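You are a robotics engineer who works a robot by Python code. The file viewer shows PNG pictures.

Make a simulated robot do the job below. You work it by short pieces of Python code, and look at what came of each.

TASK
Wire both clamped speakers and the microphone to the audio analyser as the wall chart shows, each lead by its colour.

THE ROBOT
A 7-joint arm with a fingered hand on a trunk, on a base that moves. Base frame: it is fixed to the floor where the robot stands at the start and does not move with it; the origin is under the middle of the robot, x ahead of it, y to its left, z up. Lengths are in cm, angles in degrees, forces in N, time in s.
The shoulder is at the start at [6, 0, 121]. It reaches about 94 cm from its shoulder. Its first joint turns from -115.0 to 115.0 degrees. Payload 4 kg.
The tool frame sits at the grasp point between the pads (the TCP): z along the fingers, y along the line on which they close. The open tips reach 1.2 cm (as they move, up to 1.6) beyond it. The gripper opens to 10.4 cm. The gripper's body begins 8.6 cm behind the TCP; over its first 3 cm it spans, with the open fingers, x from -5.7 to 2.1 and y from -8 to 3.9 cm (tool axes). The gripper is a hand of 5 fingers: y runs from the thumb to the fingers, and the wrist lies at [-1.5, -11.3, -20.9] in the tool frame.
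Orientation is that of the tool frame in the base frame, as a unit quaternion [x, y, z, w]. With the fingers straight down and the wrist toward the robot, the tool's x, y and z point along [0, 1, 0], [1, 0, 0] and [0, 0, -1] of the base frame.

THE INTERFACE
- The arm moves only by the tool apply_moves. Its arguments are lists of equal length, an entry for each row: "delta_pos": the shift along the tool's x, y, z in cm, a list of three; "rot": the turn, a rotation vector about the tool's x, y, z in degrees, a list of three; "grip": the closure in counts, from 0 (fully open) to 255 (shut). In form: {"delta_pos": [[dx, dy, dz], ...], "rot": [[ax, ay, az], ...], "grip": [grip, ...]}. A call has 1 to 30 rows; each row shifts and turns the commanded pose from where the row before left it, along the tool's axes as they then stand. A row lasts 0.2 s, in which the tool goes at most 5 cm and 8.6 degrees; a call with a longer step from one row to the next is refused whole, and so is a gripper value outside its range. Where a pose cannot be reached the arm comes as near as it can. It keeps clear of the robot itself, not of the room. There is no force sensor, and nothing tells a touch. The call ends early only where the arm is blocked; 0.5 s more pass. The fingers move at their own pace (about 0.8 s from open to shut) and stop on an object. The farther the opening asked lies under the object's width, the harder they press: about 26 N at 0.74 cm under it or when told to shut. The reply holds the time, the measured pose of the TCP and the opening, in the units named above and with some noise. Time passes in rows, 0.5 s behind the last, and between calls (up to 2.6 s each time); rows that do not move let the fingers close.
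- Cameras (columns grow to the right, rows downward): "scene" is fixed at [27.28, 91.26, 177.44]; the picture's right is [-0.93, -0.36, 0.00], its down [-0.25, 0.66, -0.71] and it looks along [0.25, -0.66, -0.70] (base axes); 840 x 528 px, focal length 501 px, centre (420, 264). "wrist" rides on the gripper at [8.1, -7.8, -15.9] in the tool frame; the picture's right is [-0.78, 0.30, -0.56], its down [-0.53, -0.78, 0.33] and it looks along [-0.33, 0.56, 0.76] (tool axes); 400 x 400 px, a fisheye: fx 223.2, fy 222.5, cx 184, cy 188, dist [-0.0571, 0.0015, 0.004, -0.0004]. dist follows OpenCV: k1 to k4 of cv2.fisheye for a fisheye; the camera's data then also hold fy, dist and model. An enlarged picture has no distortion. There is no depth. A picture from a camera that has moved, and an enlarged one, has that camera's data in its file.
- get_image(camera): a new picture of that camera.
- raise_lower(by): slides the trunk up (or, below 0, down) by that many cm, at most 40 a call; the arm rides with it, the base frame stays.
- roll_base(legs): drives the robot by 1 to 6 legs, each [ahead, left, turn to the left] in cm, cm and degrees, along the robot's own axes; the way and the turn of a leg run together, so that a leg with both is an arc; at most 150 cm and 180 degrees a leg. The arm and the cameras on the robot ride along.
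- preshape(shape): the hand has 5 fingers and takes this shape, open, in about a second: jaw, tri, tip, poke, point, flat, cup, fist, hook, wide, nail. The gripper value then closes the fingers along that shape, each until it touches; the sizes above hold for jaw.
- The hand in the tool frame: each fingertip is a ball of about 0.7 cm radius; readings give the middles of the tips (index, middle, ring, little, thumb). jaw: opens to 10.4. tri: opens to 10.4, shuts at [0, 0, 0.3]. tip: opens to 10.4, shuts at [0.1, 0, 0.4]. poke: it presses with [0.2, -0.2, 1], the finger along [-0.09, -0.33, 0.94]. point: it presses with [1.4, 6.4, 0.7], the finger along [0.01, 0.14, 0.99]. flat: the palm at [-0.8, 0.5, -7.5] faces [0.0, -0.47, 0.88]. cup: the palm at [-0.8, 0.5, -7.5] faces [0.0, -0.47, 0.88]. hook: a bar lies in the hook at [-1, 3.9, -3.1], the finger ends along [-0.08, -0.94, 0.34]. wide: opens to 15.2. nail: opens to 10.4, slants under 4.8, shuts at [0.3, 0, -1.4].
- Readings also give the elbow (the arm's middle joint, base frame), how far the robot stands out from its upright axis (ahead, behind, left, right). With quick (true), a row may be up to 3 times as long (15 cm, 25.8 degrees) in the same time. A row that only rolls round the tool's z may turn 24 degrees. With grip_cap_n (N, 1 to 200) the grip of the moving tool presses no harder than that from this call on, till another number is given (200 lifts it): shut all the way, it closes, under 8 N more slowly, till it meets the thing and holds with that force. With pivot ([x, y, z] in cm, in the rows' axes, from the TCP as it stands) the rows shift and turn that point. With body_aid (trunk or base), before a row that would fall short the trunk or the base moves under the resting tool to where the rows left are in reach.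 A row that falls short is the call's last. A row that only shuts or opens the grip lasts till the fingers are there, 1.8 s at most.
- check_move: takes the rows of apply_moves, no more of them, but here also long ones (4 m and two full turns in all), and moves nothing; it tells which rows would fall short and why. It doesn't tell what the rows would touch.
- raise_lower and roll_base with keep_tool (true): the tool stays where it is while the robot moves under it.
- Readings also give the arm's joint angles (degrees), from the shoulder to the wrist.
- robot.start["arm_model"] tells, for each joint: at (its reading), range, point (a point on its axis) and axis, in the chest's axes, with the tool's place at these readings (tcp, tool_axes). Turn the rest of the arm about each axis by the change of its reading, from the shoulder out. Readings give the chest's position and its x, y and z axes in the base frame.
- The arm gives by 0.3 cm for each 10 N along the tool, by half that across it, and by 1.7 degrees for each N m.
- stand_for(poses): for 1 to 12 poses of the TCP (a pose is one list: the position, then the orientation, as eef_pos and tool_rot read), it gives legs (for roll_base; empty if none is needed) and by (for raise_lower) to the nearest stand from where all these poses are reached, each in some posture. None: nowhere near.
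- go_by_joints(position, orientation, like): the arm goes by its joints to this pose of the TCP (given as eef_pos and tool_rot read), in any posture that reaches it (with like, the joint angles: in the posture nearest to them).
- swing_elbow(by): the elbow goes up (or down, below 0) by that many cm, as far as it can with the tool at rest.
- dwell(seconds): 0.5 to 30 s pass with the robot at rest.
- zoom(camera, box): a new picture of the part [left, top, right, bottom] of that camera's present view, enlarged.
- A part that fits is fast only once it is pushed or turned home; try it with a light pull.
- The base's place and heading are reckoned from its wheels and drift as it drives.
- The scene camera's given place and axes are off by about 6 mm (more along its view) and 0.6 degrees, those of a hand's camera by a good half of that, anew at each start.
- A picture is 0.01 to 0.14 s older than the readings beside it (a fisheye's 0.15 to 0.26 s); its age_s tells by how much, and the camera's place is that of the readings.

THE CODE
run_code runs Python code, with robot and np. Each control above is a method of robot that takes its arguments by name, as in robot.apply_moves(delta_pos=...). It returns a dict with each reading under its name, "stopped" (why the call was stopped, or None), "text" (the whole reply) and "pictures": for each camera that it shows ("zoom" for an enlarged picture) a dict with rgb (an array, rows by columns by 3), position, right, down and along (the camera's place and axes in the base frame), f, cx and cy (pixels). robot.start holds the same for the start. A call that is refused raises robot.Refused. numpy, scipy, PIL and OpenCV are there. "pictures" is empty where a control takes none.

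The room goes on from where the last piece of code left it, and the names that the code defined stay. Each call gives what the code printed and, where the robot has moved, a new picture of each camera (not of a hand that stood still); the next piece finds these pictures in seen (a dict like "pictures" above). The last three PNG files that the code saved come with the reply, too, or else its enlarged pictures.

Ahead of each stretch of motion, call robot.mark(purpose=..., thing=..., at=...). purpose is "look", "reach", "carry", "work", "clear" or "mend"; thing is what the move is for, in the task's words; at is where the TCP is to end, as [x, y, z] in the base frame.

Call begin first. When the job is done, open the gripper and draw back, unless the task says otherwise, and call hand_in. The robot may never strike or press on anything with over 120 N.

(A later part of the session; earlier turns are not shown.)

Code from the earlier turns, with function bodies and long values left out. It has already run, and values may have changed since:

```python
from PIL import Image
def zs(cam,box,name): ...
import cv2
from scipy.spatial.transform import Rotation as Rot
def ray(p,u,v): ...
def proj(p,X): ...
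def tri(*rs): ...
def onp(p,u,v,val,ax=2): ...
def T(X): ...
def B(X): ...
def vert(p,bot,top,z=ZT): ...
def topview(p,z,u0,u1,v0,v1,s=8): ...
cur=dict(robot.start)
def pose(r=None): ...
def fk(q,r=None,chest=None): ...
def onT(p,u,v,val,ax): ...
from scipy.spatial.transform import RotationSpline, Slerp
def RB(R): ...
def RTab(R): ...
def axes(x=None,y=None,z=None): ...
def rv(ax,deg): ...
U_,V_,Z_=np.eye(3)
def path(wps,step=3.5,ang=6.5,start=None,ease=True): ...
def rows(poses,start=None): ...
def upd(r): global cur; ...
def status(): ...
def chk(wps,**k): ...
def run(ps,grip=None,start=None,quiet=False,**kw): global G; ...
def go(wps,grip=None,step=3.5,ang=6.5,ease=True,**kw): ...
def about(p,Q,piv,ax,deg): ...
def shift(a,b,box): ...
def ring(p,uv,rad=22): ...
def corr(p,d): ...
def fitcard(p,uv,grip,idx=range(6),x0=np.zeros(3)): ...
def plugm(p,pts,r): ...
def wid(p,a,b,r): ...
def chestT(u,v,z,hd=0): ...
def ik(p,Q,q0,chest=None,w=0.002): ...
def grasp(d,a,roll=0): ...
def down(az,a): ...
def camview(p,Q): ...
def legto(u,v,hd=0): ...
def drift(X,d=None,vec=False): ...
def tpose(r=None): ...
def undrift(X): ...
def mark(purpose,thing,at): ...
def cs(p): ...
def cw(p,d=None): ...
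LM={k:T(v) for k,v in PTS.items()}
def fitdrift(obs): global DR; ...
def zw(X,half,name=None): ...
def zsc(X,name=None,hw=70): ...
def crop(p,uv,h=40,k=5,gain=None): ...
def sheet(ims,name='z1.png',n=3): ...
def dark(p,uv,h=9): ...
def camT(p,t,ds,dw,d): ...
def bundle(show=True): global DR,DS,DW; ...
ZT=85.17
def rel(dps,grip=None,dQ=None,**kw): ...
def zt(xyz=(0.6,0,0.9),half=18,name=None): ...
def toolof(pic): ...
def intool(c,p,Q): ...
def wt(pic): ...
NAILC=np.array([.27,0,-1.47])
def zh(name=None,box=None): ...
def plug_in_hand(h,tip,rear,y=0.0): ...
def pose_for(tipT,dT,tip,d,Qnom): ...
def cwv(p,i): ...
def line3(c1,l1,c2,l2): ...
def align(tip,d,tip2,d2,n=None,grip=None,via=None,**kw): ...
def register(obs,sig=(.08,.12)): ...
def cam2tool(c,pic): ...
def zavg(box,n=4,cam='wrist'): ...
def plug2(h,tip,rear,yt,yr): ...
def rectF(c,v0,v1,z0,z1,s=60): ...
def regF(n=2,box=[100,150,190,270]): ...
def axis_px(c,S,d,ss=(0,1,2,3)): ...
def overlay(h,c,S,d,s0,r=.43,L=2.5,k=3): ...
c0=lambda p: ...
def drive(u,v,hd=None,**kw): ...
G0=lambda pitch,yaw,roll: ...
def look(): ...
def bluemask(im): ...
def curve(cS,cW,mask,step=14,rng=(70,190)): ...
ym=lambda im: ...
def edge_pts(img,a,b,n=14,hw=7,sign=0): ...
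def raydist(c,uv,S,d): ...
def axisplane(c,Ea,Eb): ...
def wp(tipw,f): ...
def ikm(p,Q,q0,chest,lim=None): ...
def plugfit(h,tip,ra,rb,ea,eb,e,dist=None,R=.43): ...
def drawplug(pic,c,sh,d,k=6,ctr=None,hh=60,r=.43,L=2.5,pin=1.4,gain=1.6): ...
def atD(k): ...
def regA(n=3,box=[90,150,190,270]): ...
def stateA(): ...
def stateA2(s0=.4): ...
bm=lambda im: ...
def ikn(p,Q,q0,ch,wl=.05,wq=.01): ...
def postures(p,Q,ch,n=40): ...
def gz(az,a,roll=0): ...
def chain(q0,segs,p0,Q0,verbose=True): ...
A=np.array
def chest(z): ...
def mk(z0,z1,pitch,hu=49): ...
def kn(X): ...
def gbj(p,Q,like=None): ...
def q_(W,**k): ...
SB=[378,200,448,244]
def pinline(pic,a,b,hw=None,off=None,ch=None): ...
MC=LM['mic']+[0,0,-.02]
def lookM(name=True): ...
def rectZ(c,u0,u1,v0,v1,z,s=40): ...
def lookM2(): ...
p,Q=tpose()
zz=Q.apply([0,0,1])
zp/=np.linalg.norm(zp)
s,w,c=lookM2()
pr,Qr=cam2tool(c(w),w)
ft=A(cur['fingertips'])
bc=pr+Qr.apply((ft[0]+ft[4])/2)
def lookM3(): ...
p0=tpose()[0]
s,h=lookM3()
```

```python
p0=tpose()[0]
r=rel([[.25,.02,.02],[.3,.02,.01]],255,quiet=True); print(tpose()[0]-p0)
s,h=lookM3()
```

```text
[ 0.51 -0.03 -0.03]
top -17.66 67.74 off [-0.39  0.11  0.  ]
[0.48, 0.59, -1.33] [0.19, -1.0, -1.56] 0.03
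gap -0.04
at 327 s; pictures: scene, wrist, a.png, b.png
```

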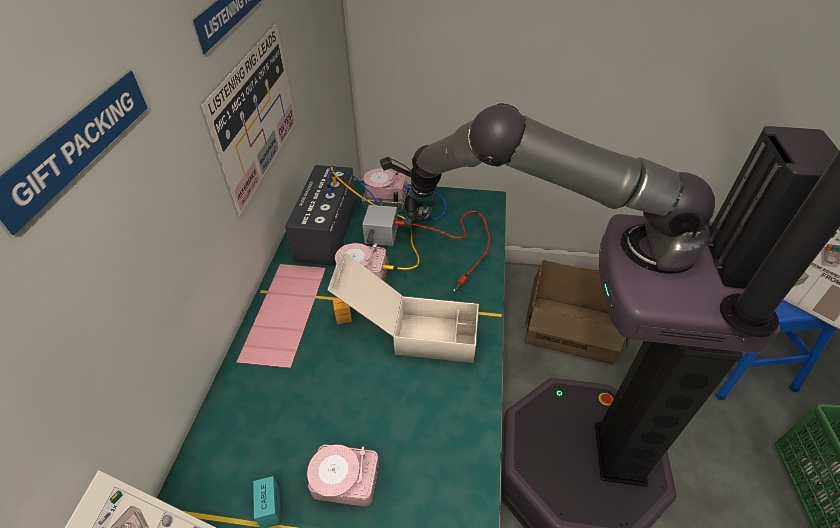

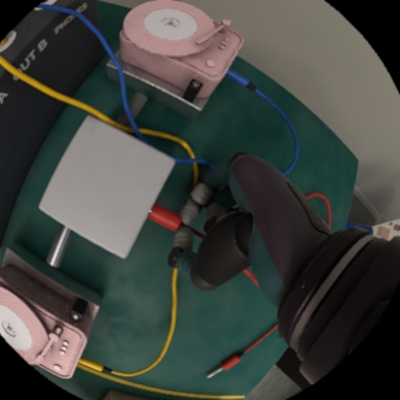

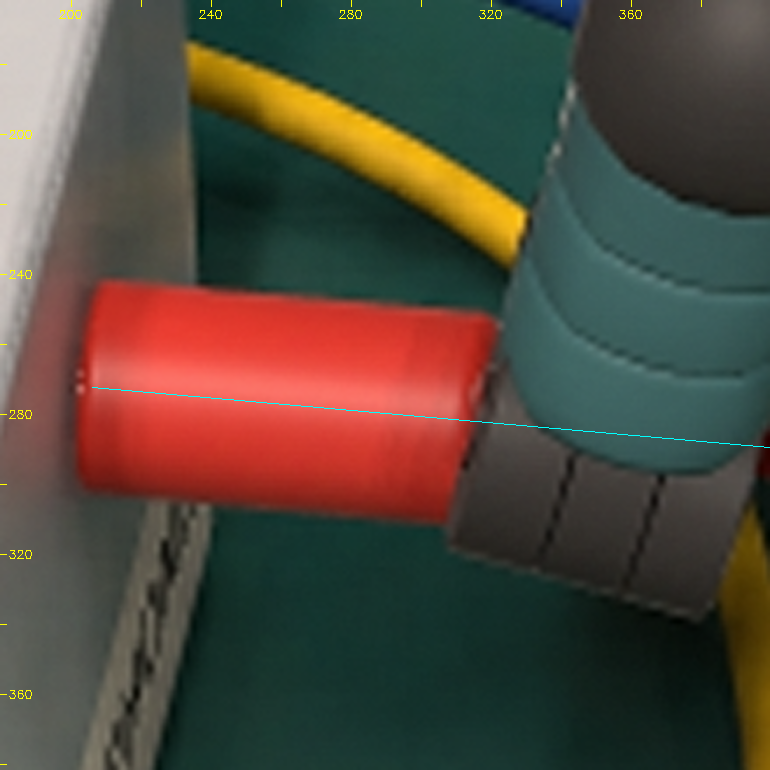

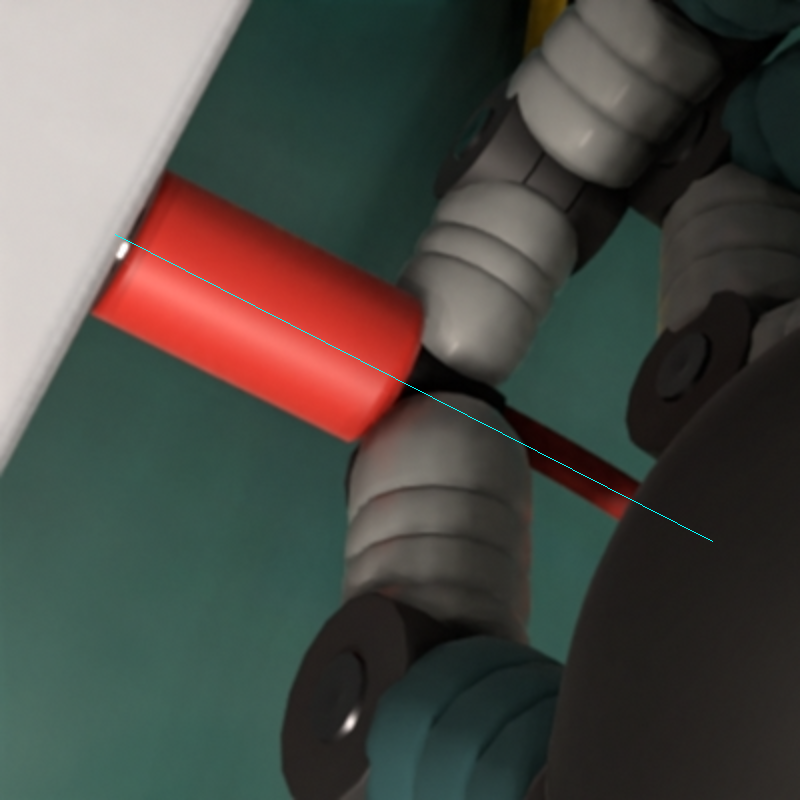

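```python
r=rel([[.2,.01,.01]],255,quiet=True)
s1,h1=lookM3()
r=rel([[-.3,-.04,-.03],[-.3,-.04,-.03],[-.28,0,0]],255,quiet=True)
s,h=lookM3()
sheet([crop(s1,(260,272),70,4),crop(s,(260,272),70,4)],'a.png',2); sheet([cv2.resize(x['rgb'],None,fx=1.5,fy=1.5) for x in (h1,h)],'b.png',2)
sb=zavg([430,255,500,299],4,'scene'); Image.fromarray(sb['rgb']).save('c.png')
```

```text
top -17.64 67.64 off [-0.29  0.09  0.  ]
[0.48, 0.59, -1.33] [0.12, -1.02, -1.6] 0.04
gap -0.08
top -17.66 67.42 off [-0.08  0.11  0.  ]
[0.38, 0.51, -1.39] [0.2, -0.99, -1.58] 0.02
gap -0.08
at 329 s; pictures: scene, wrist, a.png, b.png, c.png
```

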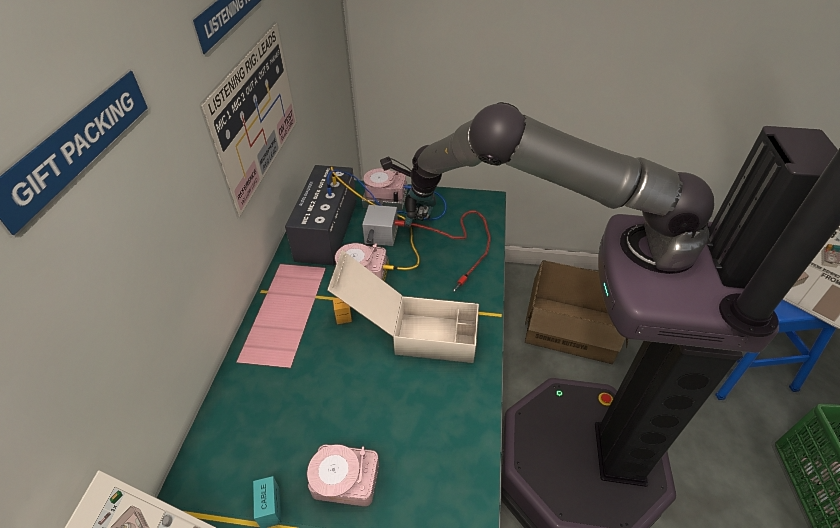

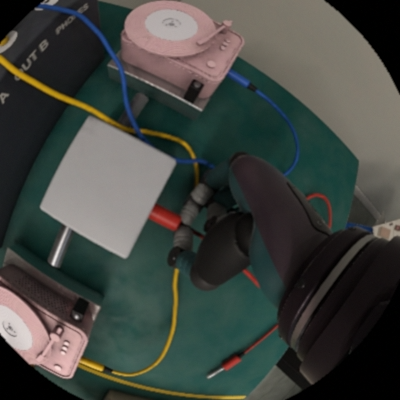

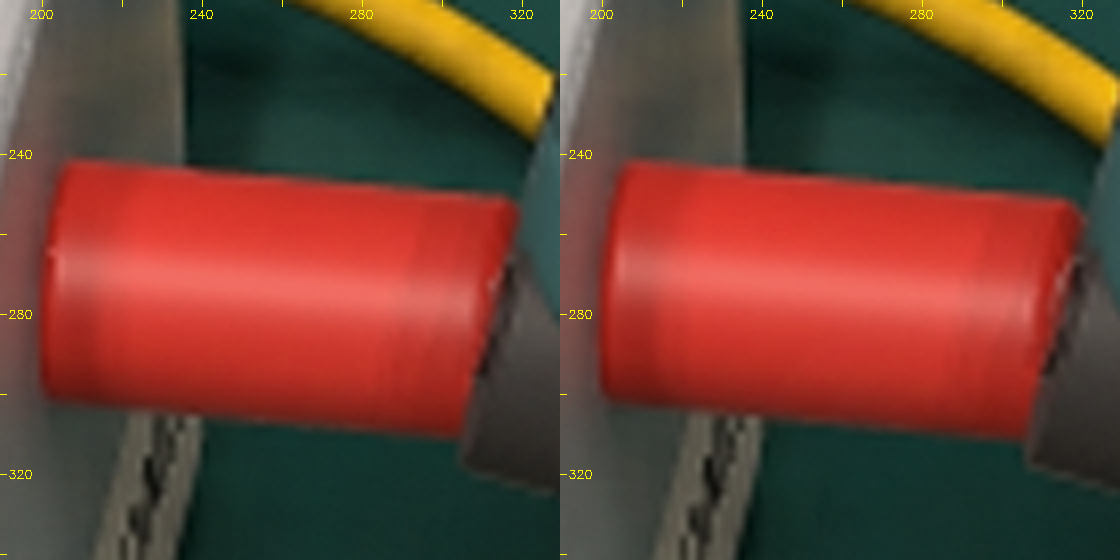

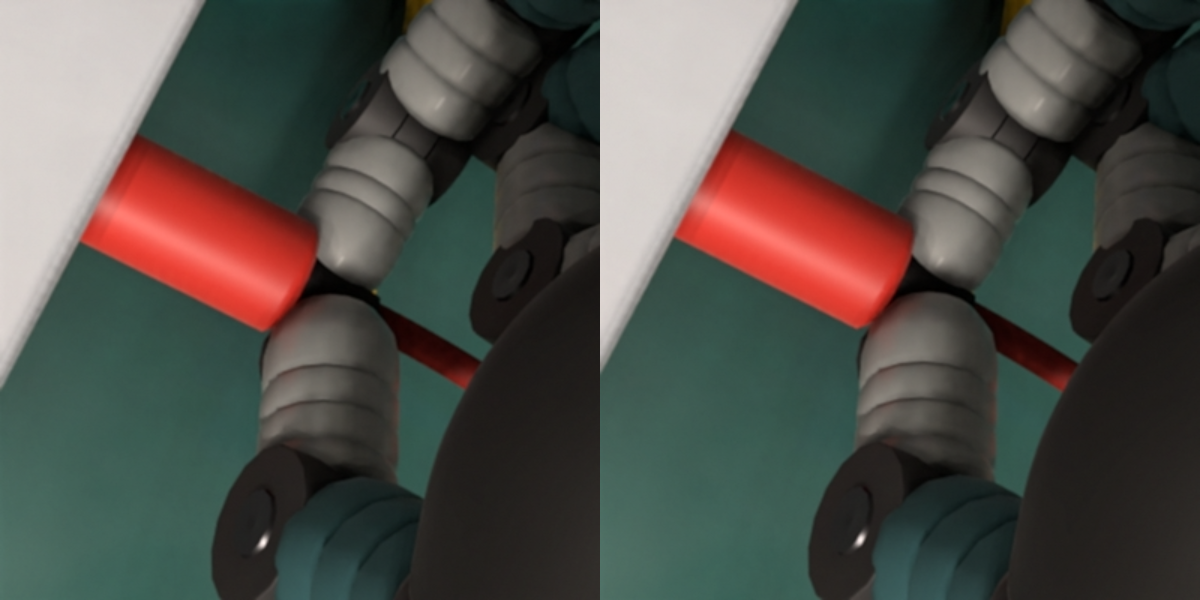

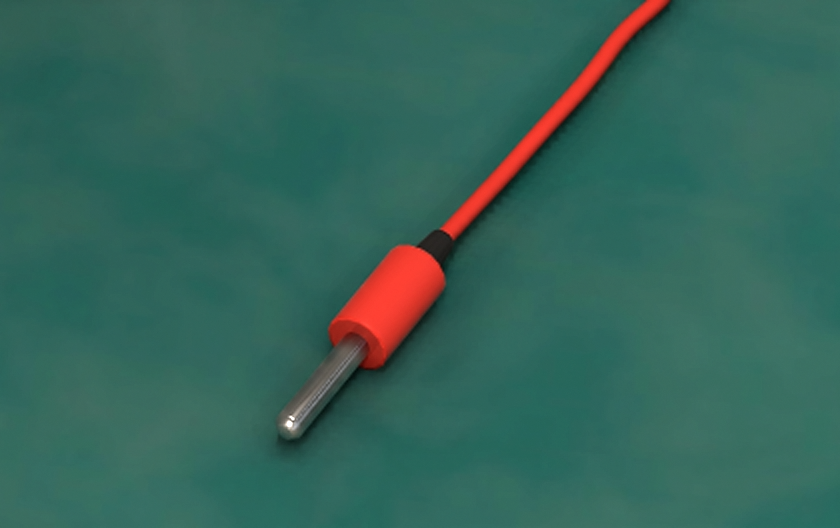

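```python
cS=cs(sb); zr=ZT+.65
t_=onp(cS,286,431,zr); s_=onp(cS,358,343,zr); r_=onp(cS,421,267,zr); print(t_,s_,r_,np.linalg.norm(t_-s_),np.linalg.norm(s_-r_))
w2=zw(s_,28); Image.fromarray(cv2.resize(w2['rgb'],None,fx=2,fy=2)).save('b.png'); print([(2*proj(cw(w2),x)).round(0) for x in (t_,s_,r_)])
d2=(t_-r_)/np.linalg.norm(t_-r_); print(d2,np.degrees(np.arctan2(d2[1],d2[0])))
Qg=grasp(d2,20); pin=s_-1.75*d2; pin[2]=ZT+.8; pg=pin-Qg.apply(NAILC); print(pg)
p,Q=tpose(); zz=Q.apply([0,0,1]); sl=Slerp([0,1],Rot.concatenate([Q,Qg]))
W1=[(p-2.5*zz,Q),(p+[-4,1.5,7],sl(.1)),(pg+[2,-5,9],sl(.8)),(pg+[0,0,2.4],Qg)]
S1=LM['k1'].copy()
def toM2(pg,Qg,a,az=-22):
    dT=A([np.cos(np.radians(a)),0,np.sin(np.radians(a))]); tT=A([.3,-.22,-1.2])+4.75*dT
    ph,Qh=pose_for(tT,dT,S1+[-.5,2.5,2.2],-Z_,down(az,a)); pf,Qf=pose_for(tT,dT,S1+[0,0,-3],-Z_,down(az,a)); s2=Slerp([0,1],Rot.concatenate([Qg,Qh]))
    return [(pg+[0,-1,5],Qg),(A([51,-6,99.]),s2(.22)),(A([61,-9,107.]),s2(.65)),(A([73,-9.5,108.]),s2(.95)),(ph,Qh)],(pf,Qf)
for a in (20,5):
    W2,F=toM2(pg,Qg,a); print(a,q_(W1+[(pg,Qg)]+W2+[F]))
W2,F=toM2(pg,Qg,10); q=A(cur['joint angles'])
for i,(p_,Q_) in enumerate(path(W1+[(pg,Qg)]+W2+[F],step=5,ang=8,ease=False)):
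    q,m,el,e=ikn(p_,Q_,q,None,wq=.02)
    if i%2: print(p_.round(0),q.round(0),round(m),el.round(0))
```

```text
[49.57  1.21 85.82] [48.29 -1.44 85.82] [47.13 -3.79 85.82] 2.944475816965688 2.6194027245107914
[array([249., 423.]), array([353., 307.]), array([440., 209.])]
[0.44 0.9  0.  ] 64.079649606729
[47.63 -2.79 84.5 ]
20 (30, 'would fall short: row 7, 8, 9, 10, 11, 12, 13, 14, 15, 16, 17, 18, 19, 20, 21, 22, 23, 24, 25, 26, 27, 28, 29, 30 (row 7: joint 5, 7 at its end (1 is ')
5 (30, 'would fall short: row 7, 8, 9, 10, 11, 12, 13, 14, 15, 16, 17, 18, 19, 20, 21, 22, 23, 24, 25, 26, 27, 28, 29, 30 (row 7: joint 5, 7 at its end (1 is ')
[ 60. -15.  96.] [   2.   53.  -35.   95. -129.  -27. -156.] 16 [ 39.   7. 143.]
[ 55. -13.  95.] [  26.   42.   -3.  109. -152.   -3. -162.] 10 [ 32.  -3. 148.]
[ 52. -10.  95.] [  47.   43.   18.  119. -167.   11. -171.] -3 [ 27. -10. 148.]
[49. -7. 93.] [  58.   48.   28.  126. -182.   22. -179.] -18 [ 24. -14. 145.]
[48. -3. 86.] [  50.   62.   19.  126. -197.   40. -177.] -33 [ 30. -16. 138.]
[48. -4. 93.] [  58.   50.   27.  131. -195.   31. -182.] -31 [ 25. -15. 144.]
[50. -5. 97.] [  51.   40.   22.  133. -198.   34. -184.] -34 [ 25. -10. 149.]
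[ 52.  -6. 100.] [  34.   34.    7.  133. -203.   41. -183.] -39 [ 27.  -3. 151.]
[ 54.  -7. 103.] [   6.   34.  -23.  131. -210.   51. -176.] -46 [ 30.   6. 151.]
[ 57.  -8. 106.] [ -38.  107.  -91.  129. -190.   91. -110.] -26 [ 37.  28. 112.]
[ 61.  -9. 107.] [ -26.  142. -116.  124. -165.   86.  -89.] -1 [30. 17. 94.]
[ 64.  -9. 108.] [ -24.  143. -117.  119. -157.   82. -105.] 7 [30. 16. 94.]
[ 68.  -9. 108.] [ -20.  140. -119.  110. -151.   80. -124.] 13 [32. 16. 95.]
[ 77. -10. 108.] [ -11.  135. -128.   92. -148.   73. -139.] 16 [35. 13. 97.]
[ 85. -11. 104.] [  -5.  128. -129.   70. -146.   63. -153.] 18 [ 38.  10. 100.]
at 329 s; pictures: scene, wrist, b.png
```

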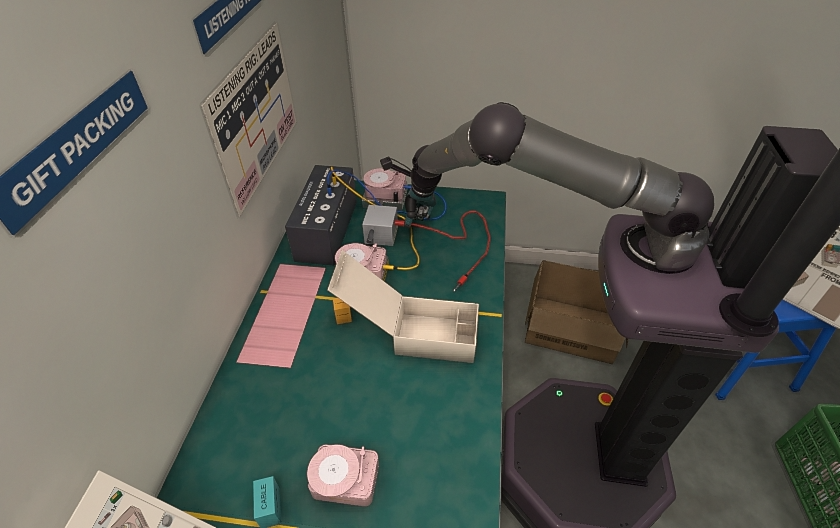

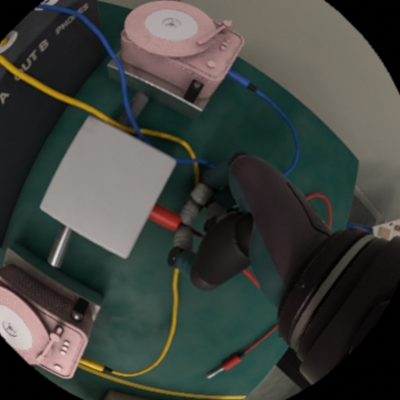

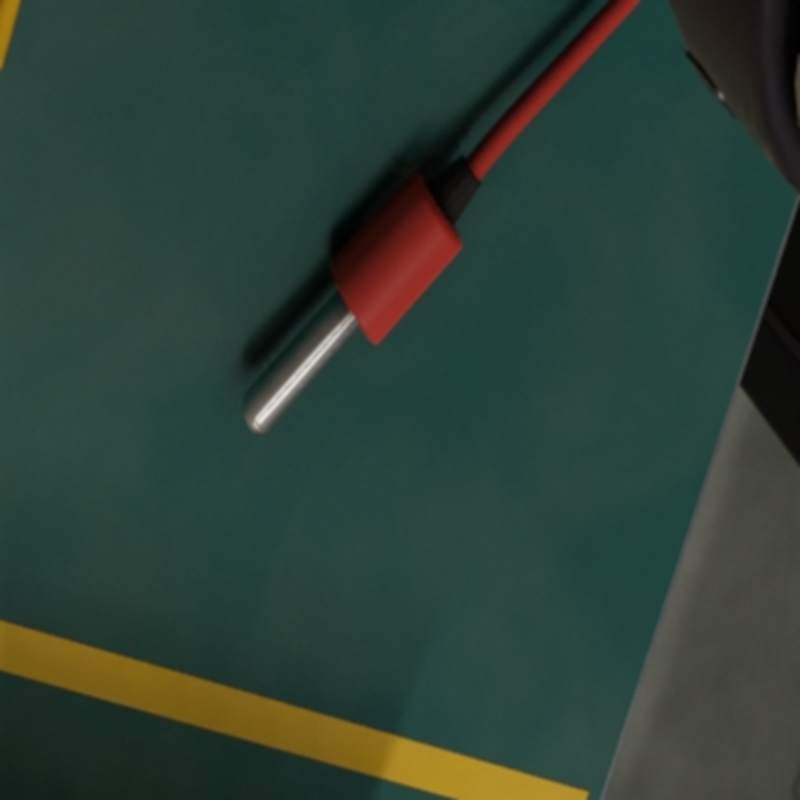

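```python
c=cw(w2); print(tri(ray(c,126,214),ray(cS,286,431)),tri(ray(c,177,153),ray(cS,358,343)))
qp,m,el,e=ikn(pg,Qg,[30,58,0,126,-17,-40,3],None); print(qp.round(0),m); q=qp
for a in (20,5):
    W2,F=toM2(pg,Qg,a); q=qp
    for i,(p_,Q_) in enumerate(path(W2+[F],step=5,ang=8,ease=False,start=(pg,Qg))):
        q,m,el,e=ikn(p_,Q_,q,None,wq=.02)
        if i%4==3: print(p_.round(0),q.round(0),round(m),el.round(0))
    print(q.round(0))
pa=p+[-3,1.5,8]; qa,m,el,e=ikn(pa,Q,cur['joint angles'],None); pb=pg+[0,0,9]; qb,m,el,e=ikn(pb,Qg,qp,None); print(qa.round(0),qb.round(0))
for f in np.linspace(0,1,9):
    a,b,pts=fk(qa+(qb-qa)*f); X=drift(T(a)); cam=drift(T(a+b@A([8.1,-7.8,-15.9]))); print(X.round(0),cam.round(0),drift(T(pts[3])).round(0))
```

```text
(array([49.54,  1.24, 85.88]), [0.03, 0.03]) (array([48.27, -1.46, 85.81]), [0.02, 0.02])
[ 39.  63.   9. 125. -22. -44.  16.] 27.032866490253454
[50. -6. 98.] [ 39.  37.   9. 132. -29. -36.  10.] 20 [ 27.  -5. 150.]
[ 55.  -8. 104.] [ 33.  31.   5. 128. -35. -40.  -8.] 24 [ 25.  -2. 152.]
[ 62.  -9. 107.] [ 29.  35.   1. 120. -42. -48. -28.] 32 [ 28.  -2. 151.]
[ 72.  -9. 108.] [ 25.  46.  -2. 101. -54. -51. -43.] 51 [ 33.  -3. 146.]
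[ 86. -13.  99.] [ 22.  72.  -2.  62. -62. -46. -36.] 60 [ 41.  -5. 132.]
[ 22.  72.  -2.  62. -62. -46. -36.]
[50. -6. 97.] [ 36.  38.   7. 133. -23. -39.   7.] 19 [ 28.  -5. 150.]
[ 55.  -8. 103.] [ 27.  33.   1. 132. -22. -49. -15.] 20 [ 27.  -1. 151.]
[ 61.  -9. 107.] [ 23.  38.  -4. 125. -28. -61. -37.] 27 [ 30.  -1. 150.]
[ 68.  -9. 108.] [ 19.  48.  -9. 111. -37. -70. -56.] 41 [ 35.  -1. 145.]
[ 85. -11. 104.] [ 16.  70.  -9.  70. -42. -59. -54.] 56 [ 42.  -2. 134.]
[ 19.  78. -10.  63. -43. -61. -54.]
[  -5.   59.  -47.   90. -125.  -38. -148.] [ 42.  44.  13. 132. -24. -33.  21.]
[ 61. -16.  97.] [ 66. -16. 116.] [ 40.  10. 140.]
[ 61. -15.  95.] [ 60. -21. 113.] [ 40.   7. 141.]
[ 60. -15.  94.] [ 53. -24. 109.] [ 39.   4. 142.]
[ 58. -15.  93.] [ 45. -22. 104.] [ 38.   2. 143.]
[ 56. -14.  92.] [ 39. -16. 101.] [ 36.  -1. 144.]
[ 53. -12.  91.] [ 36.  -9. 101.] [ 35.  -3. 145.]
[50. -9. 91.] [ 37.  -2. 103.] [ 33.  -5. 145.]
[49. -6. 92.] [ 39.   2. 107.] [ 31.  -7. 146.]
[48. -3. 93.] [ 42.   3. 111.] [ 28.  -9. 147.]
at 329 s; pictures: none, as the robot has not moved
```

```python
p,Q=tpose(); zz=Q.apply([0,0,1])
W=[(p-2.5*zz,Q),(p+[-3.5,1.5,12],Q)]
mark('clear','red lead plug in the microphone',W[-1][0])
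r=rel([[.15,0,0]],200,quiet=True)
r=go(W,197,step=3.2)
s=zavg(SB,3,'scene'); Image.fromarray(s['rgb']).save('a.png')
pb=pg+[0,0,11.5]; qb,m,el,e=ikn(pb,Qg,qp,None); qa=A(cur['joint angles']); print(qa,qb.round(0))
zs=[drift(T(fk(qa+(qb-qa)*f)[0])) for f in np.linspace(0,1,9)]; print(np.round(zs))
if min(z[2] for z in zs)>92.5:
    mark('reach','free plug of the red lead',pb); r=gbj(pb,Qg,qb)
    h=zavg([120,170,240,290],2); Image.fromarray(cv2.resize(h['rgb'],None,fx=2,fy=2)).save('b.png')
```

```text
t 331.5 stop None TCP(bench) [ 60.63 -15.56 100.73] x [ 0.98 -0.06  0.2 ] z [ 0.21  0.42 -0.88] open 2.28 
 q [-7.6, 54.6, -50.7, 91.1, -127.8, -42.1, -146.7] elbow [ 39.74  10.84 142.12] chest [  5.49   8.14 121.83] base [3.35, 9.25, 10.7]
 err [-0.13  0.06  0.09] 0.14
[  -7.6   54.6  -50.7   91.1 -127.8  -42.1 -146.7] [ 44.  38.  16. 134. -26. -29.  24.]
[[ 61. -16. 101.]
 [ 61. -15.  99.]
 [ 61. -15.  97.]
 [ 59. -15.  96.]
 [ 56. -14.  95.]
 [ 53. -13.  94.]
 [ 51.  -9.  94.]
 [ 49.  -6.  94.]
 [ 48.  -3.  96.]]
t 335.5 stop None TCP(bench) [47.63 -2.71 96.1 ] x [0.41 0.84 0.34] z [ 0.15  0.31 -0.94] open 2.28 
 q [44.4, 38.1, 15.8, 133.6, -26.1, -28.3, 24.4] elbow [ 25.85  -7.85 149.4 ] chest [  5.41   8.05 121.66] base [3.35, 9.25, 10.7]
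at 336 s; pictures: scene, wrist, a.png, b.png
```

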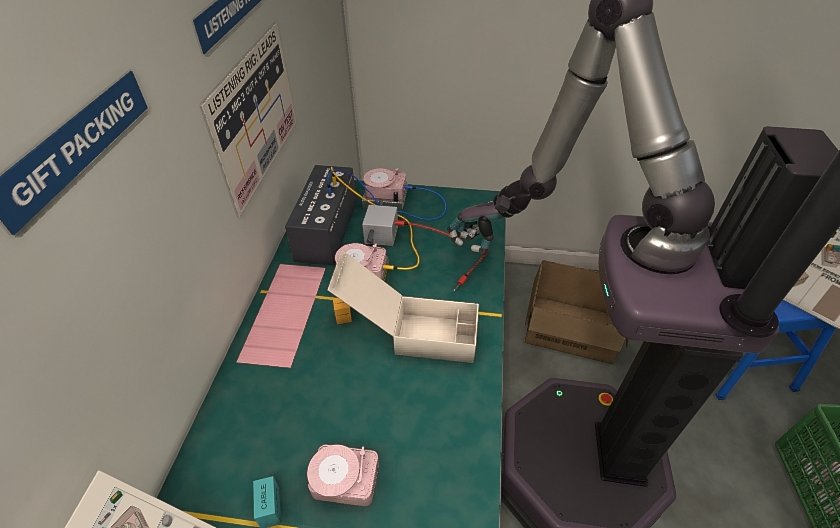

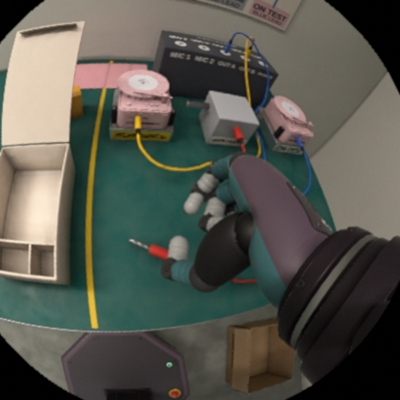

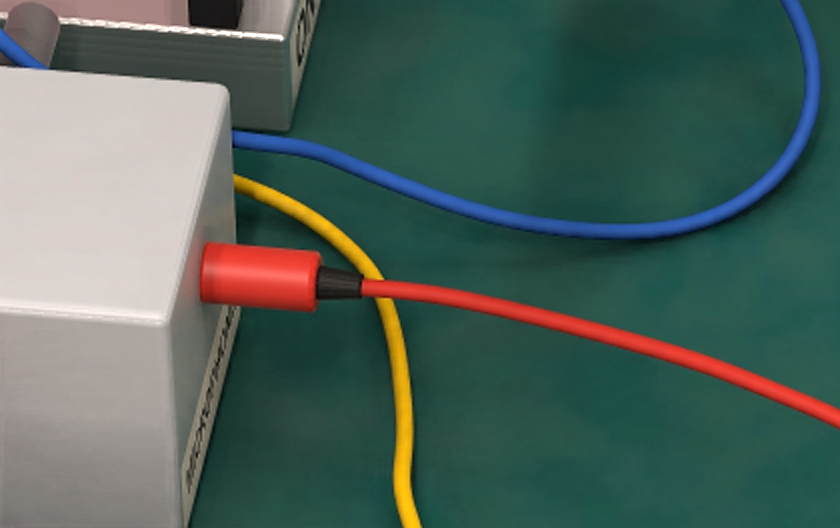

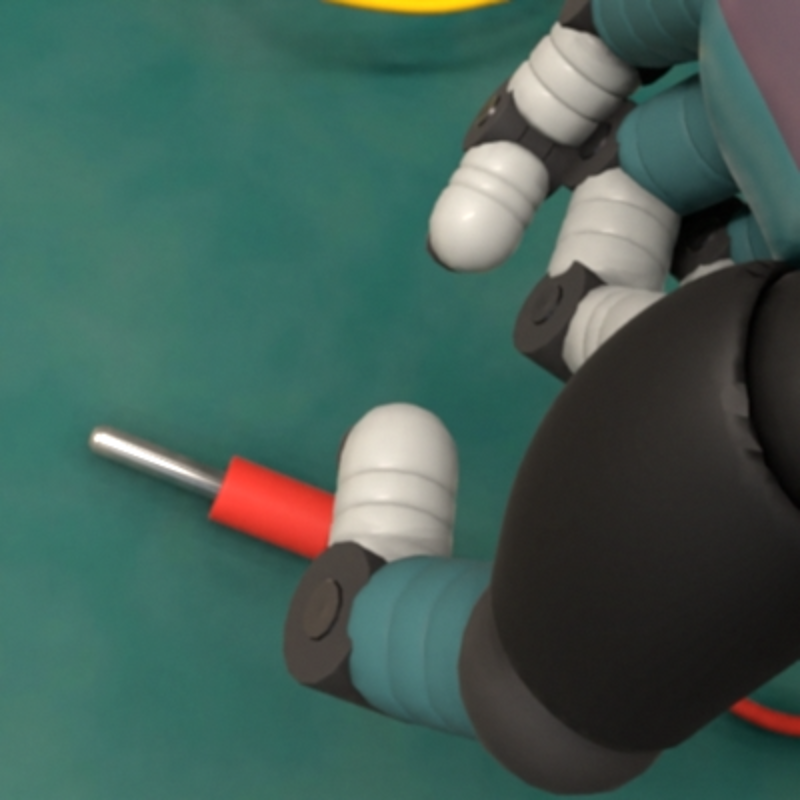

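```python
c=cw(h); t2=onp(c,45,218,85.7); s2=onp(c,110.5,243.5,85.7); print(t2,s2,(t2-s2)/np.linalg.norm(t2-s2),tri(ray(c,110.5,243.5),ray(cS,358,343)))
pin=s2-1.72*d2; pin[2]=86.05; pg=pin-Qg.apply(NAILC); print(pg)
mark('reach','free plug of the red lead',pg)
r=go([(pg+[0,0,1.5],Qg),(pg,Qg)],197,step=2.2); print(cur['fingertips']); p,Q=tpose(); ft=np.array(cur['fingertips']); print(p+Q.apply(ft[0]),p+Q.apply(ft[4]))
h=zavg([130,170,230,270],2); Image.fromarray(cv2.resize(h['rgb'],None,fx=2,fy=2)).save('b.png')
s=zavg([430,255,500,299],3,'scene'); Image.fromarray(s['rgb']).save('a.png')
```

```text
[49.73  1.3  85.7 ] [48.43 -1.41 85.7 ] [0.43 0.9  0.  ] (array([48.33, -1.36, 85.93]), [0.05, 0.05])
[47.79 -2.73 84.58]
t 337.5 stop None TCP(bench) [47.78 -2.81 84.51] x [0.41 0.85 0.34] z [ 0.15  0.3  -0.94] open 2.28 
 q [38.9, 62.2, 9.0, 125.0, -22.0, -44.1, 15.7] elbow [ 34.38 -12.31 138.01] chest [  5.45   8.03 121.66] base [3.35, 9.25, 10.7]
 err [-0.01 -0.08 -0.07] 0.34
[[0.24, 1.9, -1.27], [-0.85, -0.43, -4.78], [-2.48, -0.68, -5.5], [-3.67, -0.78, -6.28], [0.3, -1.99, -1.5]]
[49.4  -3.82 85.8 ] [45.88 -2.15 86.01]
at 337 s; pictures: scene, wrist, b.png, a.png
```

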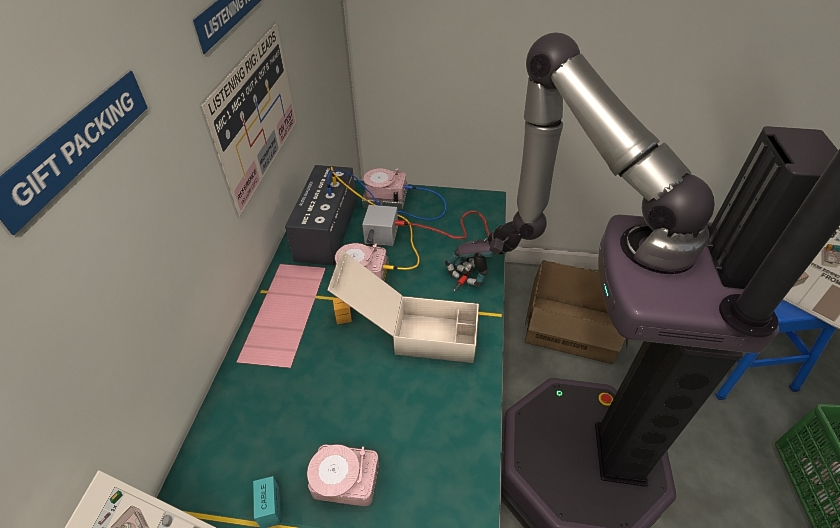

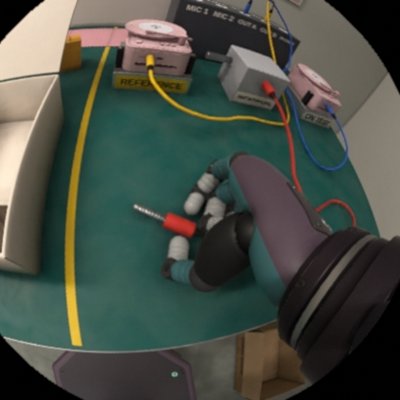

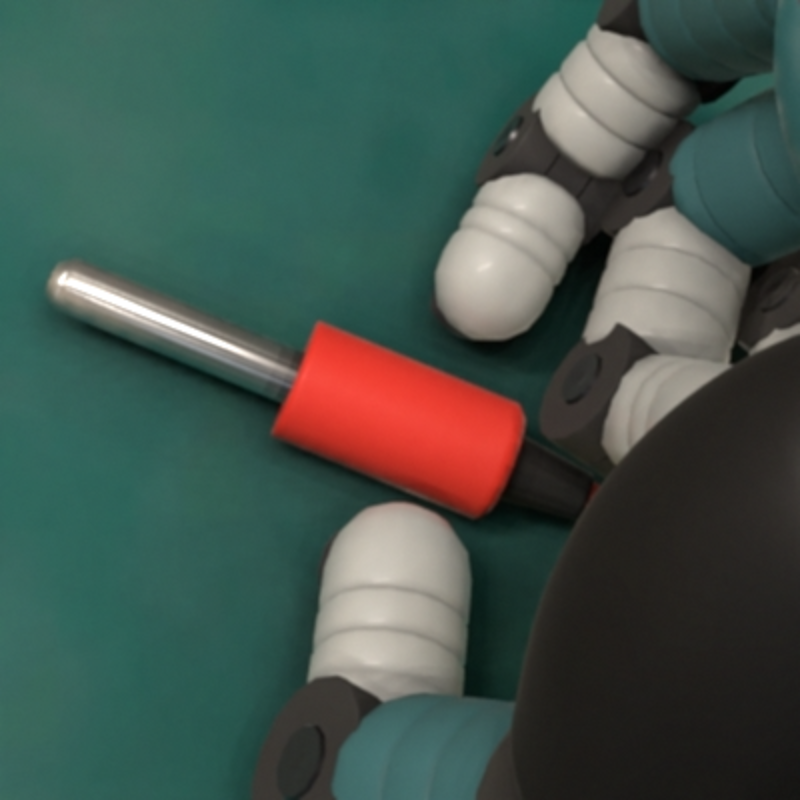

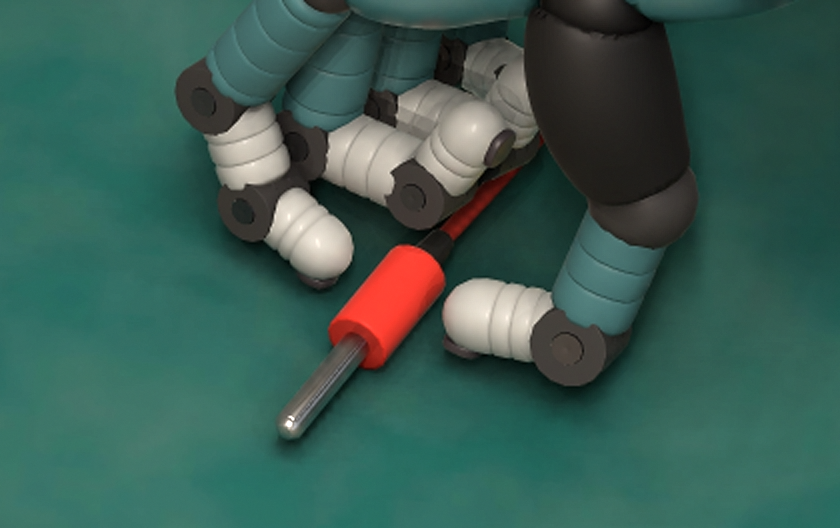

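```python
r=rel([[0,0,-.06]],grip=197,quiet=True)
r=rel([[0,0,0]],grip=255,grip_cap_n=8,quiet=True); print(cur['fingertips'],cur['opening'])
h0=zavg([130,170,230,270],2)
p,Q=tpose(); mark('carry','red lead plug to MIC 2',p+[0,-1,5])
r=rel([[0,0,.4],[0,0,.8],[0,-.2,1.3],[0,-.4,1.5],[0,-.4,1.]],grip=255,grip_cap_n=10); print(cur['fingertips'])
h=zavg([130,170,230,270],2); Image.fromarray(np.hstack([cv2.resize(x['rgb'],None,fx=1.6,fy=1.6) for x in (h0,h)])).save('b.png')
s=zavg([430,245,500,289],3,'scene'); Image.fromarray(s['rgb']).save('a.png')
```

```text
[[0.39, 0.97, -1.41], [-0.89, -0.3, -5.27], [-2.51, -0.68, -5.92], [-3.57, -0.82, -6.6], [0.31, -1.41, -1.52]] 0.88
t 340.9 stop None TCP(bench) [47.74 -3.86 89.56] x [0.41 0.85 0.34] z [ 0.15  0.3  -0.94] open 0.79 
 q [41.7, 52.2, 10.7, 128.8, -24.8, -37.9, 18.9] elbow [ 31.33 -11.01 143.23] chest [  5.41   8.05 121.66] base [3.35, 9.25, 10.7]
 err [-0.03 -0.05  0.15] 0.0
[[0.33, 1.0, -1.29], [-0.83, -0.23, -5.88], [-2.5, -0.41, -6.6], [-3.71, -0.5, -7.06], [0.32, -1.27, -1.52]]
at 341 s; pictures: scene, wrist, b.png, a.png
```

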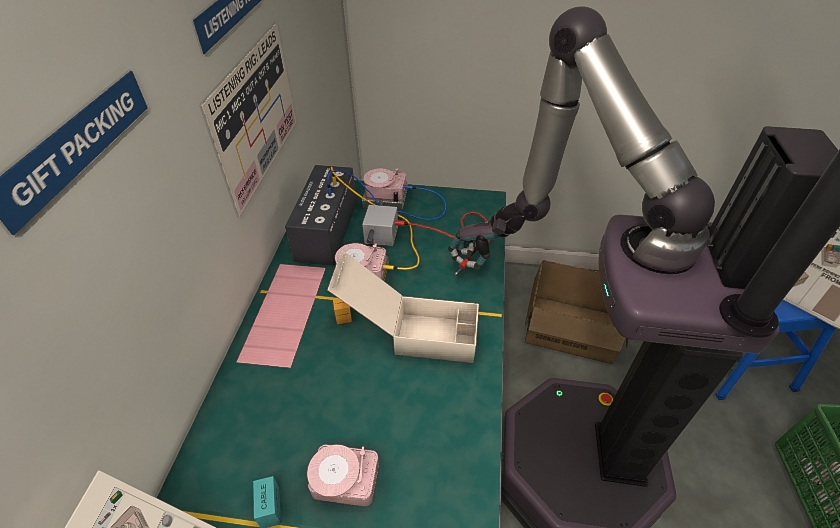

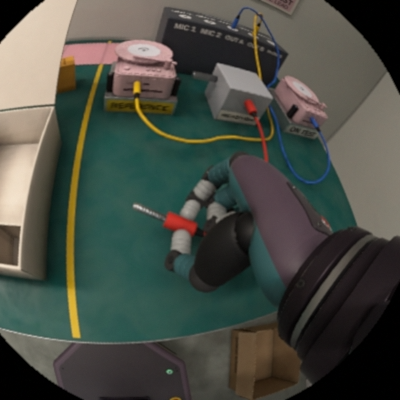

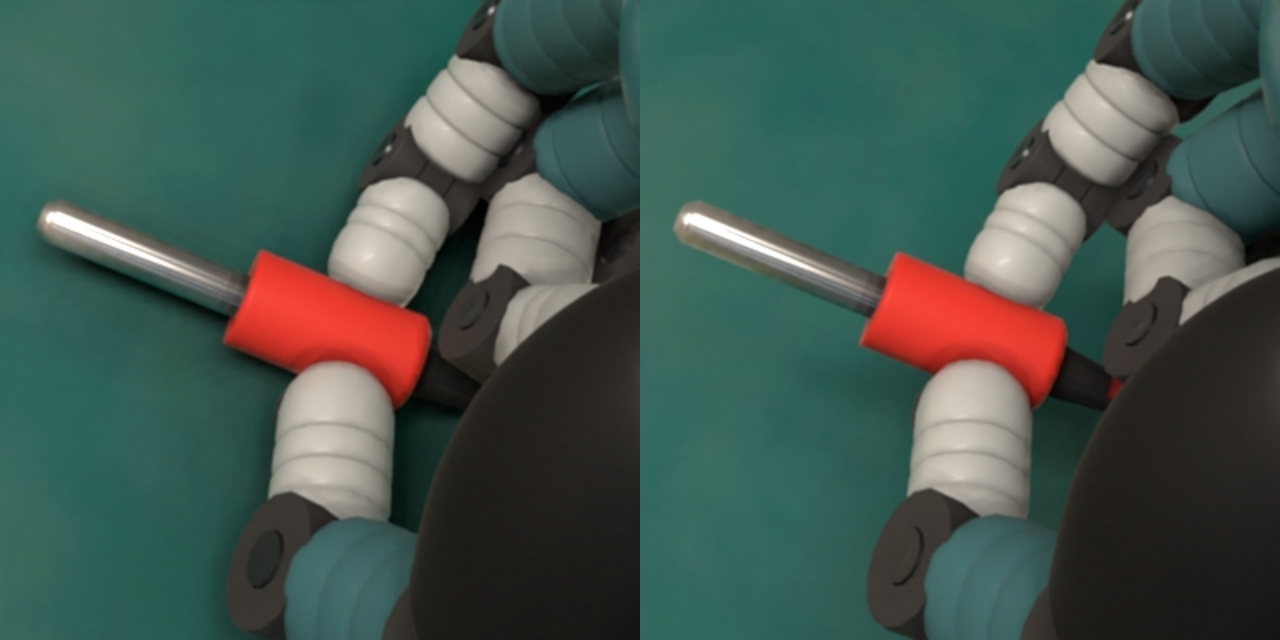

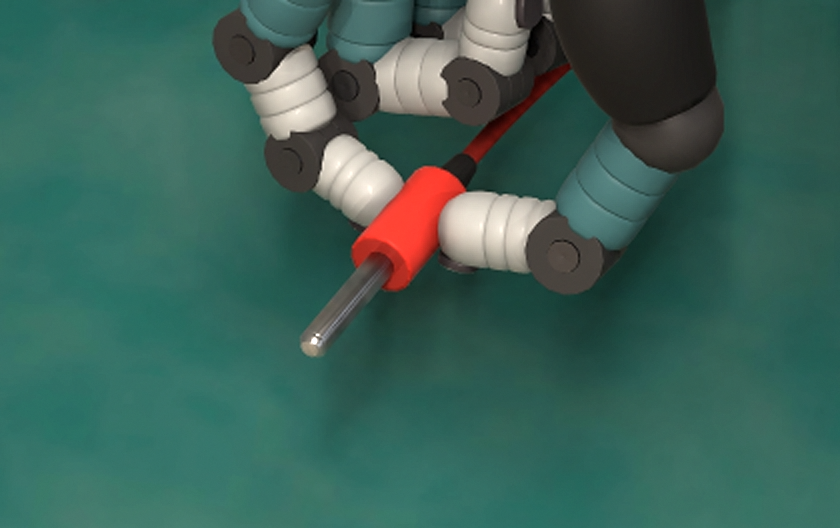

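```python
W2,F=toM2(pg,Qg,18,-26); W=W2[1:]; W[-1]=(W[-1][0]+[0,-1,0],W[-1][1])
t=q_(W+[F]); print(t,W[-1][0])
if 'every row' in t[1]:
    mark('carry','red lead plug to MIC 2',W[-1][0]); r=go(W,255,step=3.2,ang=6); print(cur['fingertips'])
    w=zavg([85,150,215,280],4); s=zavg([300,175,370,219],4,'scene')
    Image.fromarray(s['rgb']).save('a.png'); Image.fromarray(cv2.resize(w['rgb'],None,fx=2,fy=2)).save('b.png')
```

```text
(26, 'every row is in reach') [ 85.09 -11.37 104.43]
t 346.5 stop None TCP(bench) [ 85.24 -11.26 104.23] x [-0.28  0.14 -0.95] z [ 0.86 -0.42 -0.31] open 0.62 
 q [17.8, 64.3, -5.7, 71.1, -51.4, -44.9, -40.5] elbow [ 40.74  -2.6  136.8 ] chest [  5.51   8.07 121.66] base [3.35, 9.25, 10.7]
 err [ 0.15  0.11 -0.2 ] 0.19
[[0.41, 0.95, -1.35], [-0.83, -0.23, -5.88], [-2.5, -0.41, -6.6], [-3.71, -0.5, -7.06], [0.32, -1.27, -1.52]]
at 346 s; pictures: scene, wrist, a.png, b.png
```

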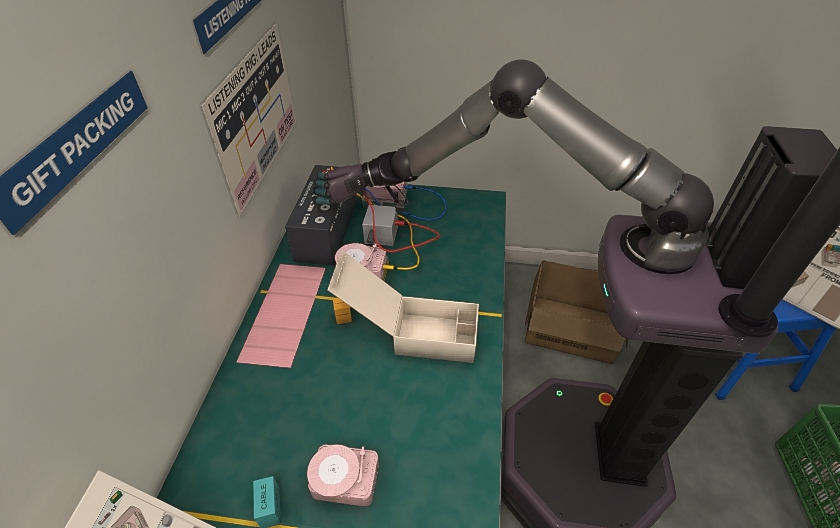

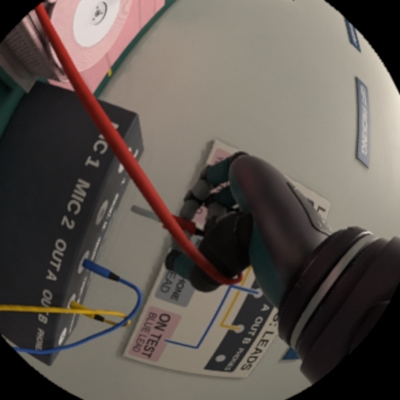

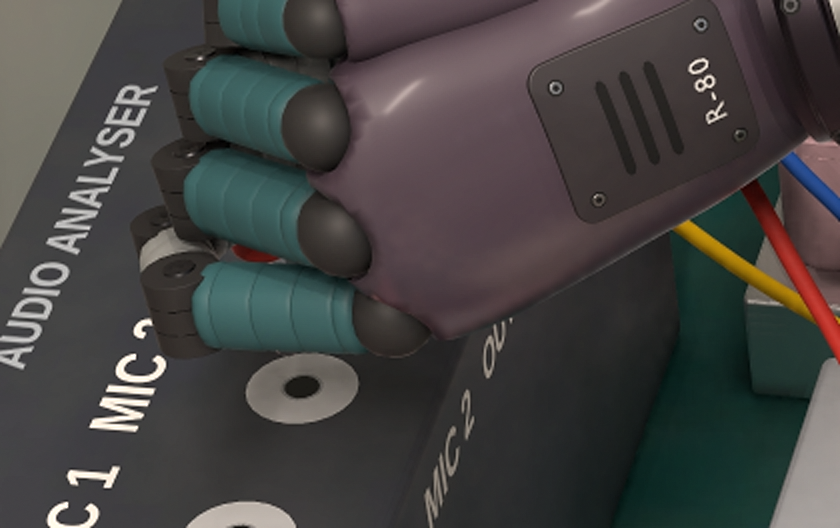

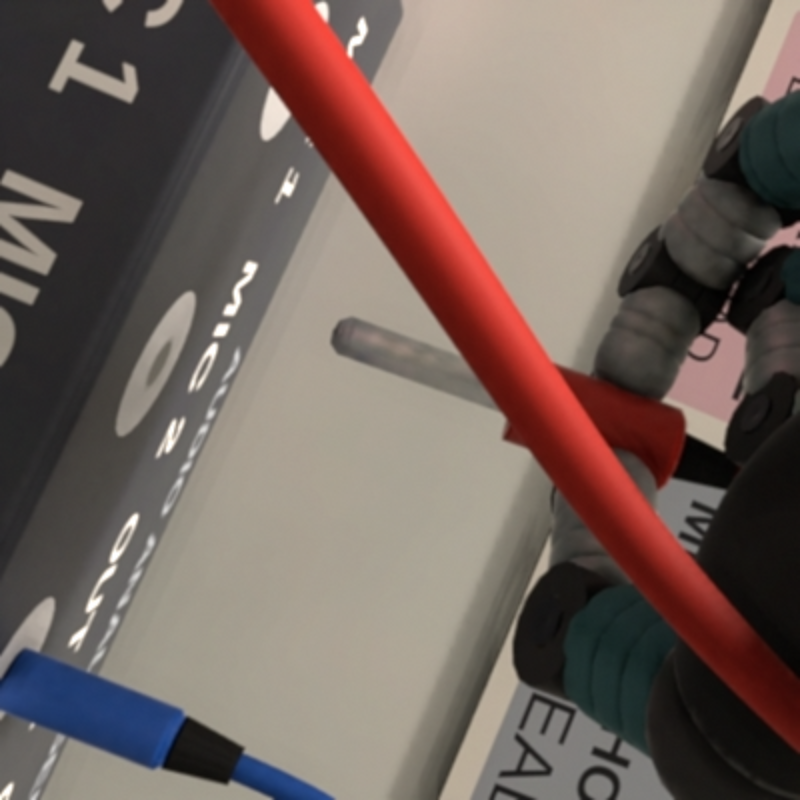

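```python
s=zavg([312,186,340,204],6,'scene'); Image.fromarray(np.clip(s['rgb']*1.4,0,255).astype(np.uint8)).save('a.png')
h=zavg([126,180,206,260],6); Image.fromarray(cv2.resize(h['rgb'],None,fx=2,fy=2,interpolation=cv2.INTER_CUBIC)).save('b.png')
wk=zavg([76,185,132,241],5); wb=zavg([70,235,130,295],5)
print(proj(cw(wk),LM['k1']),proj(cw(wb),A([LM['k2']+[0,0,2.5],LM['k2']])),proj(cs(s),LM['k1']))
sheet([crop(wk,proj(cw(wk),LM['k1']),90,3),crop(wb,(200,220),90,3)],'c.png',2)
```

```text
[212.85 179.91] [[274.08 218.9 ]
 [135.04 164.91]] [405.95 460.85]
at 346 s; pictures: a.png, b.png, c.png
```

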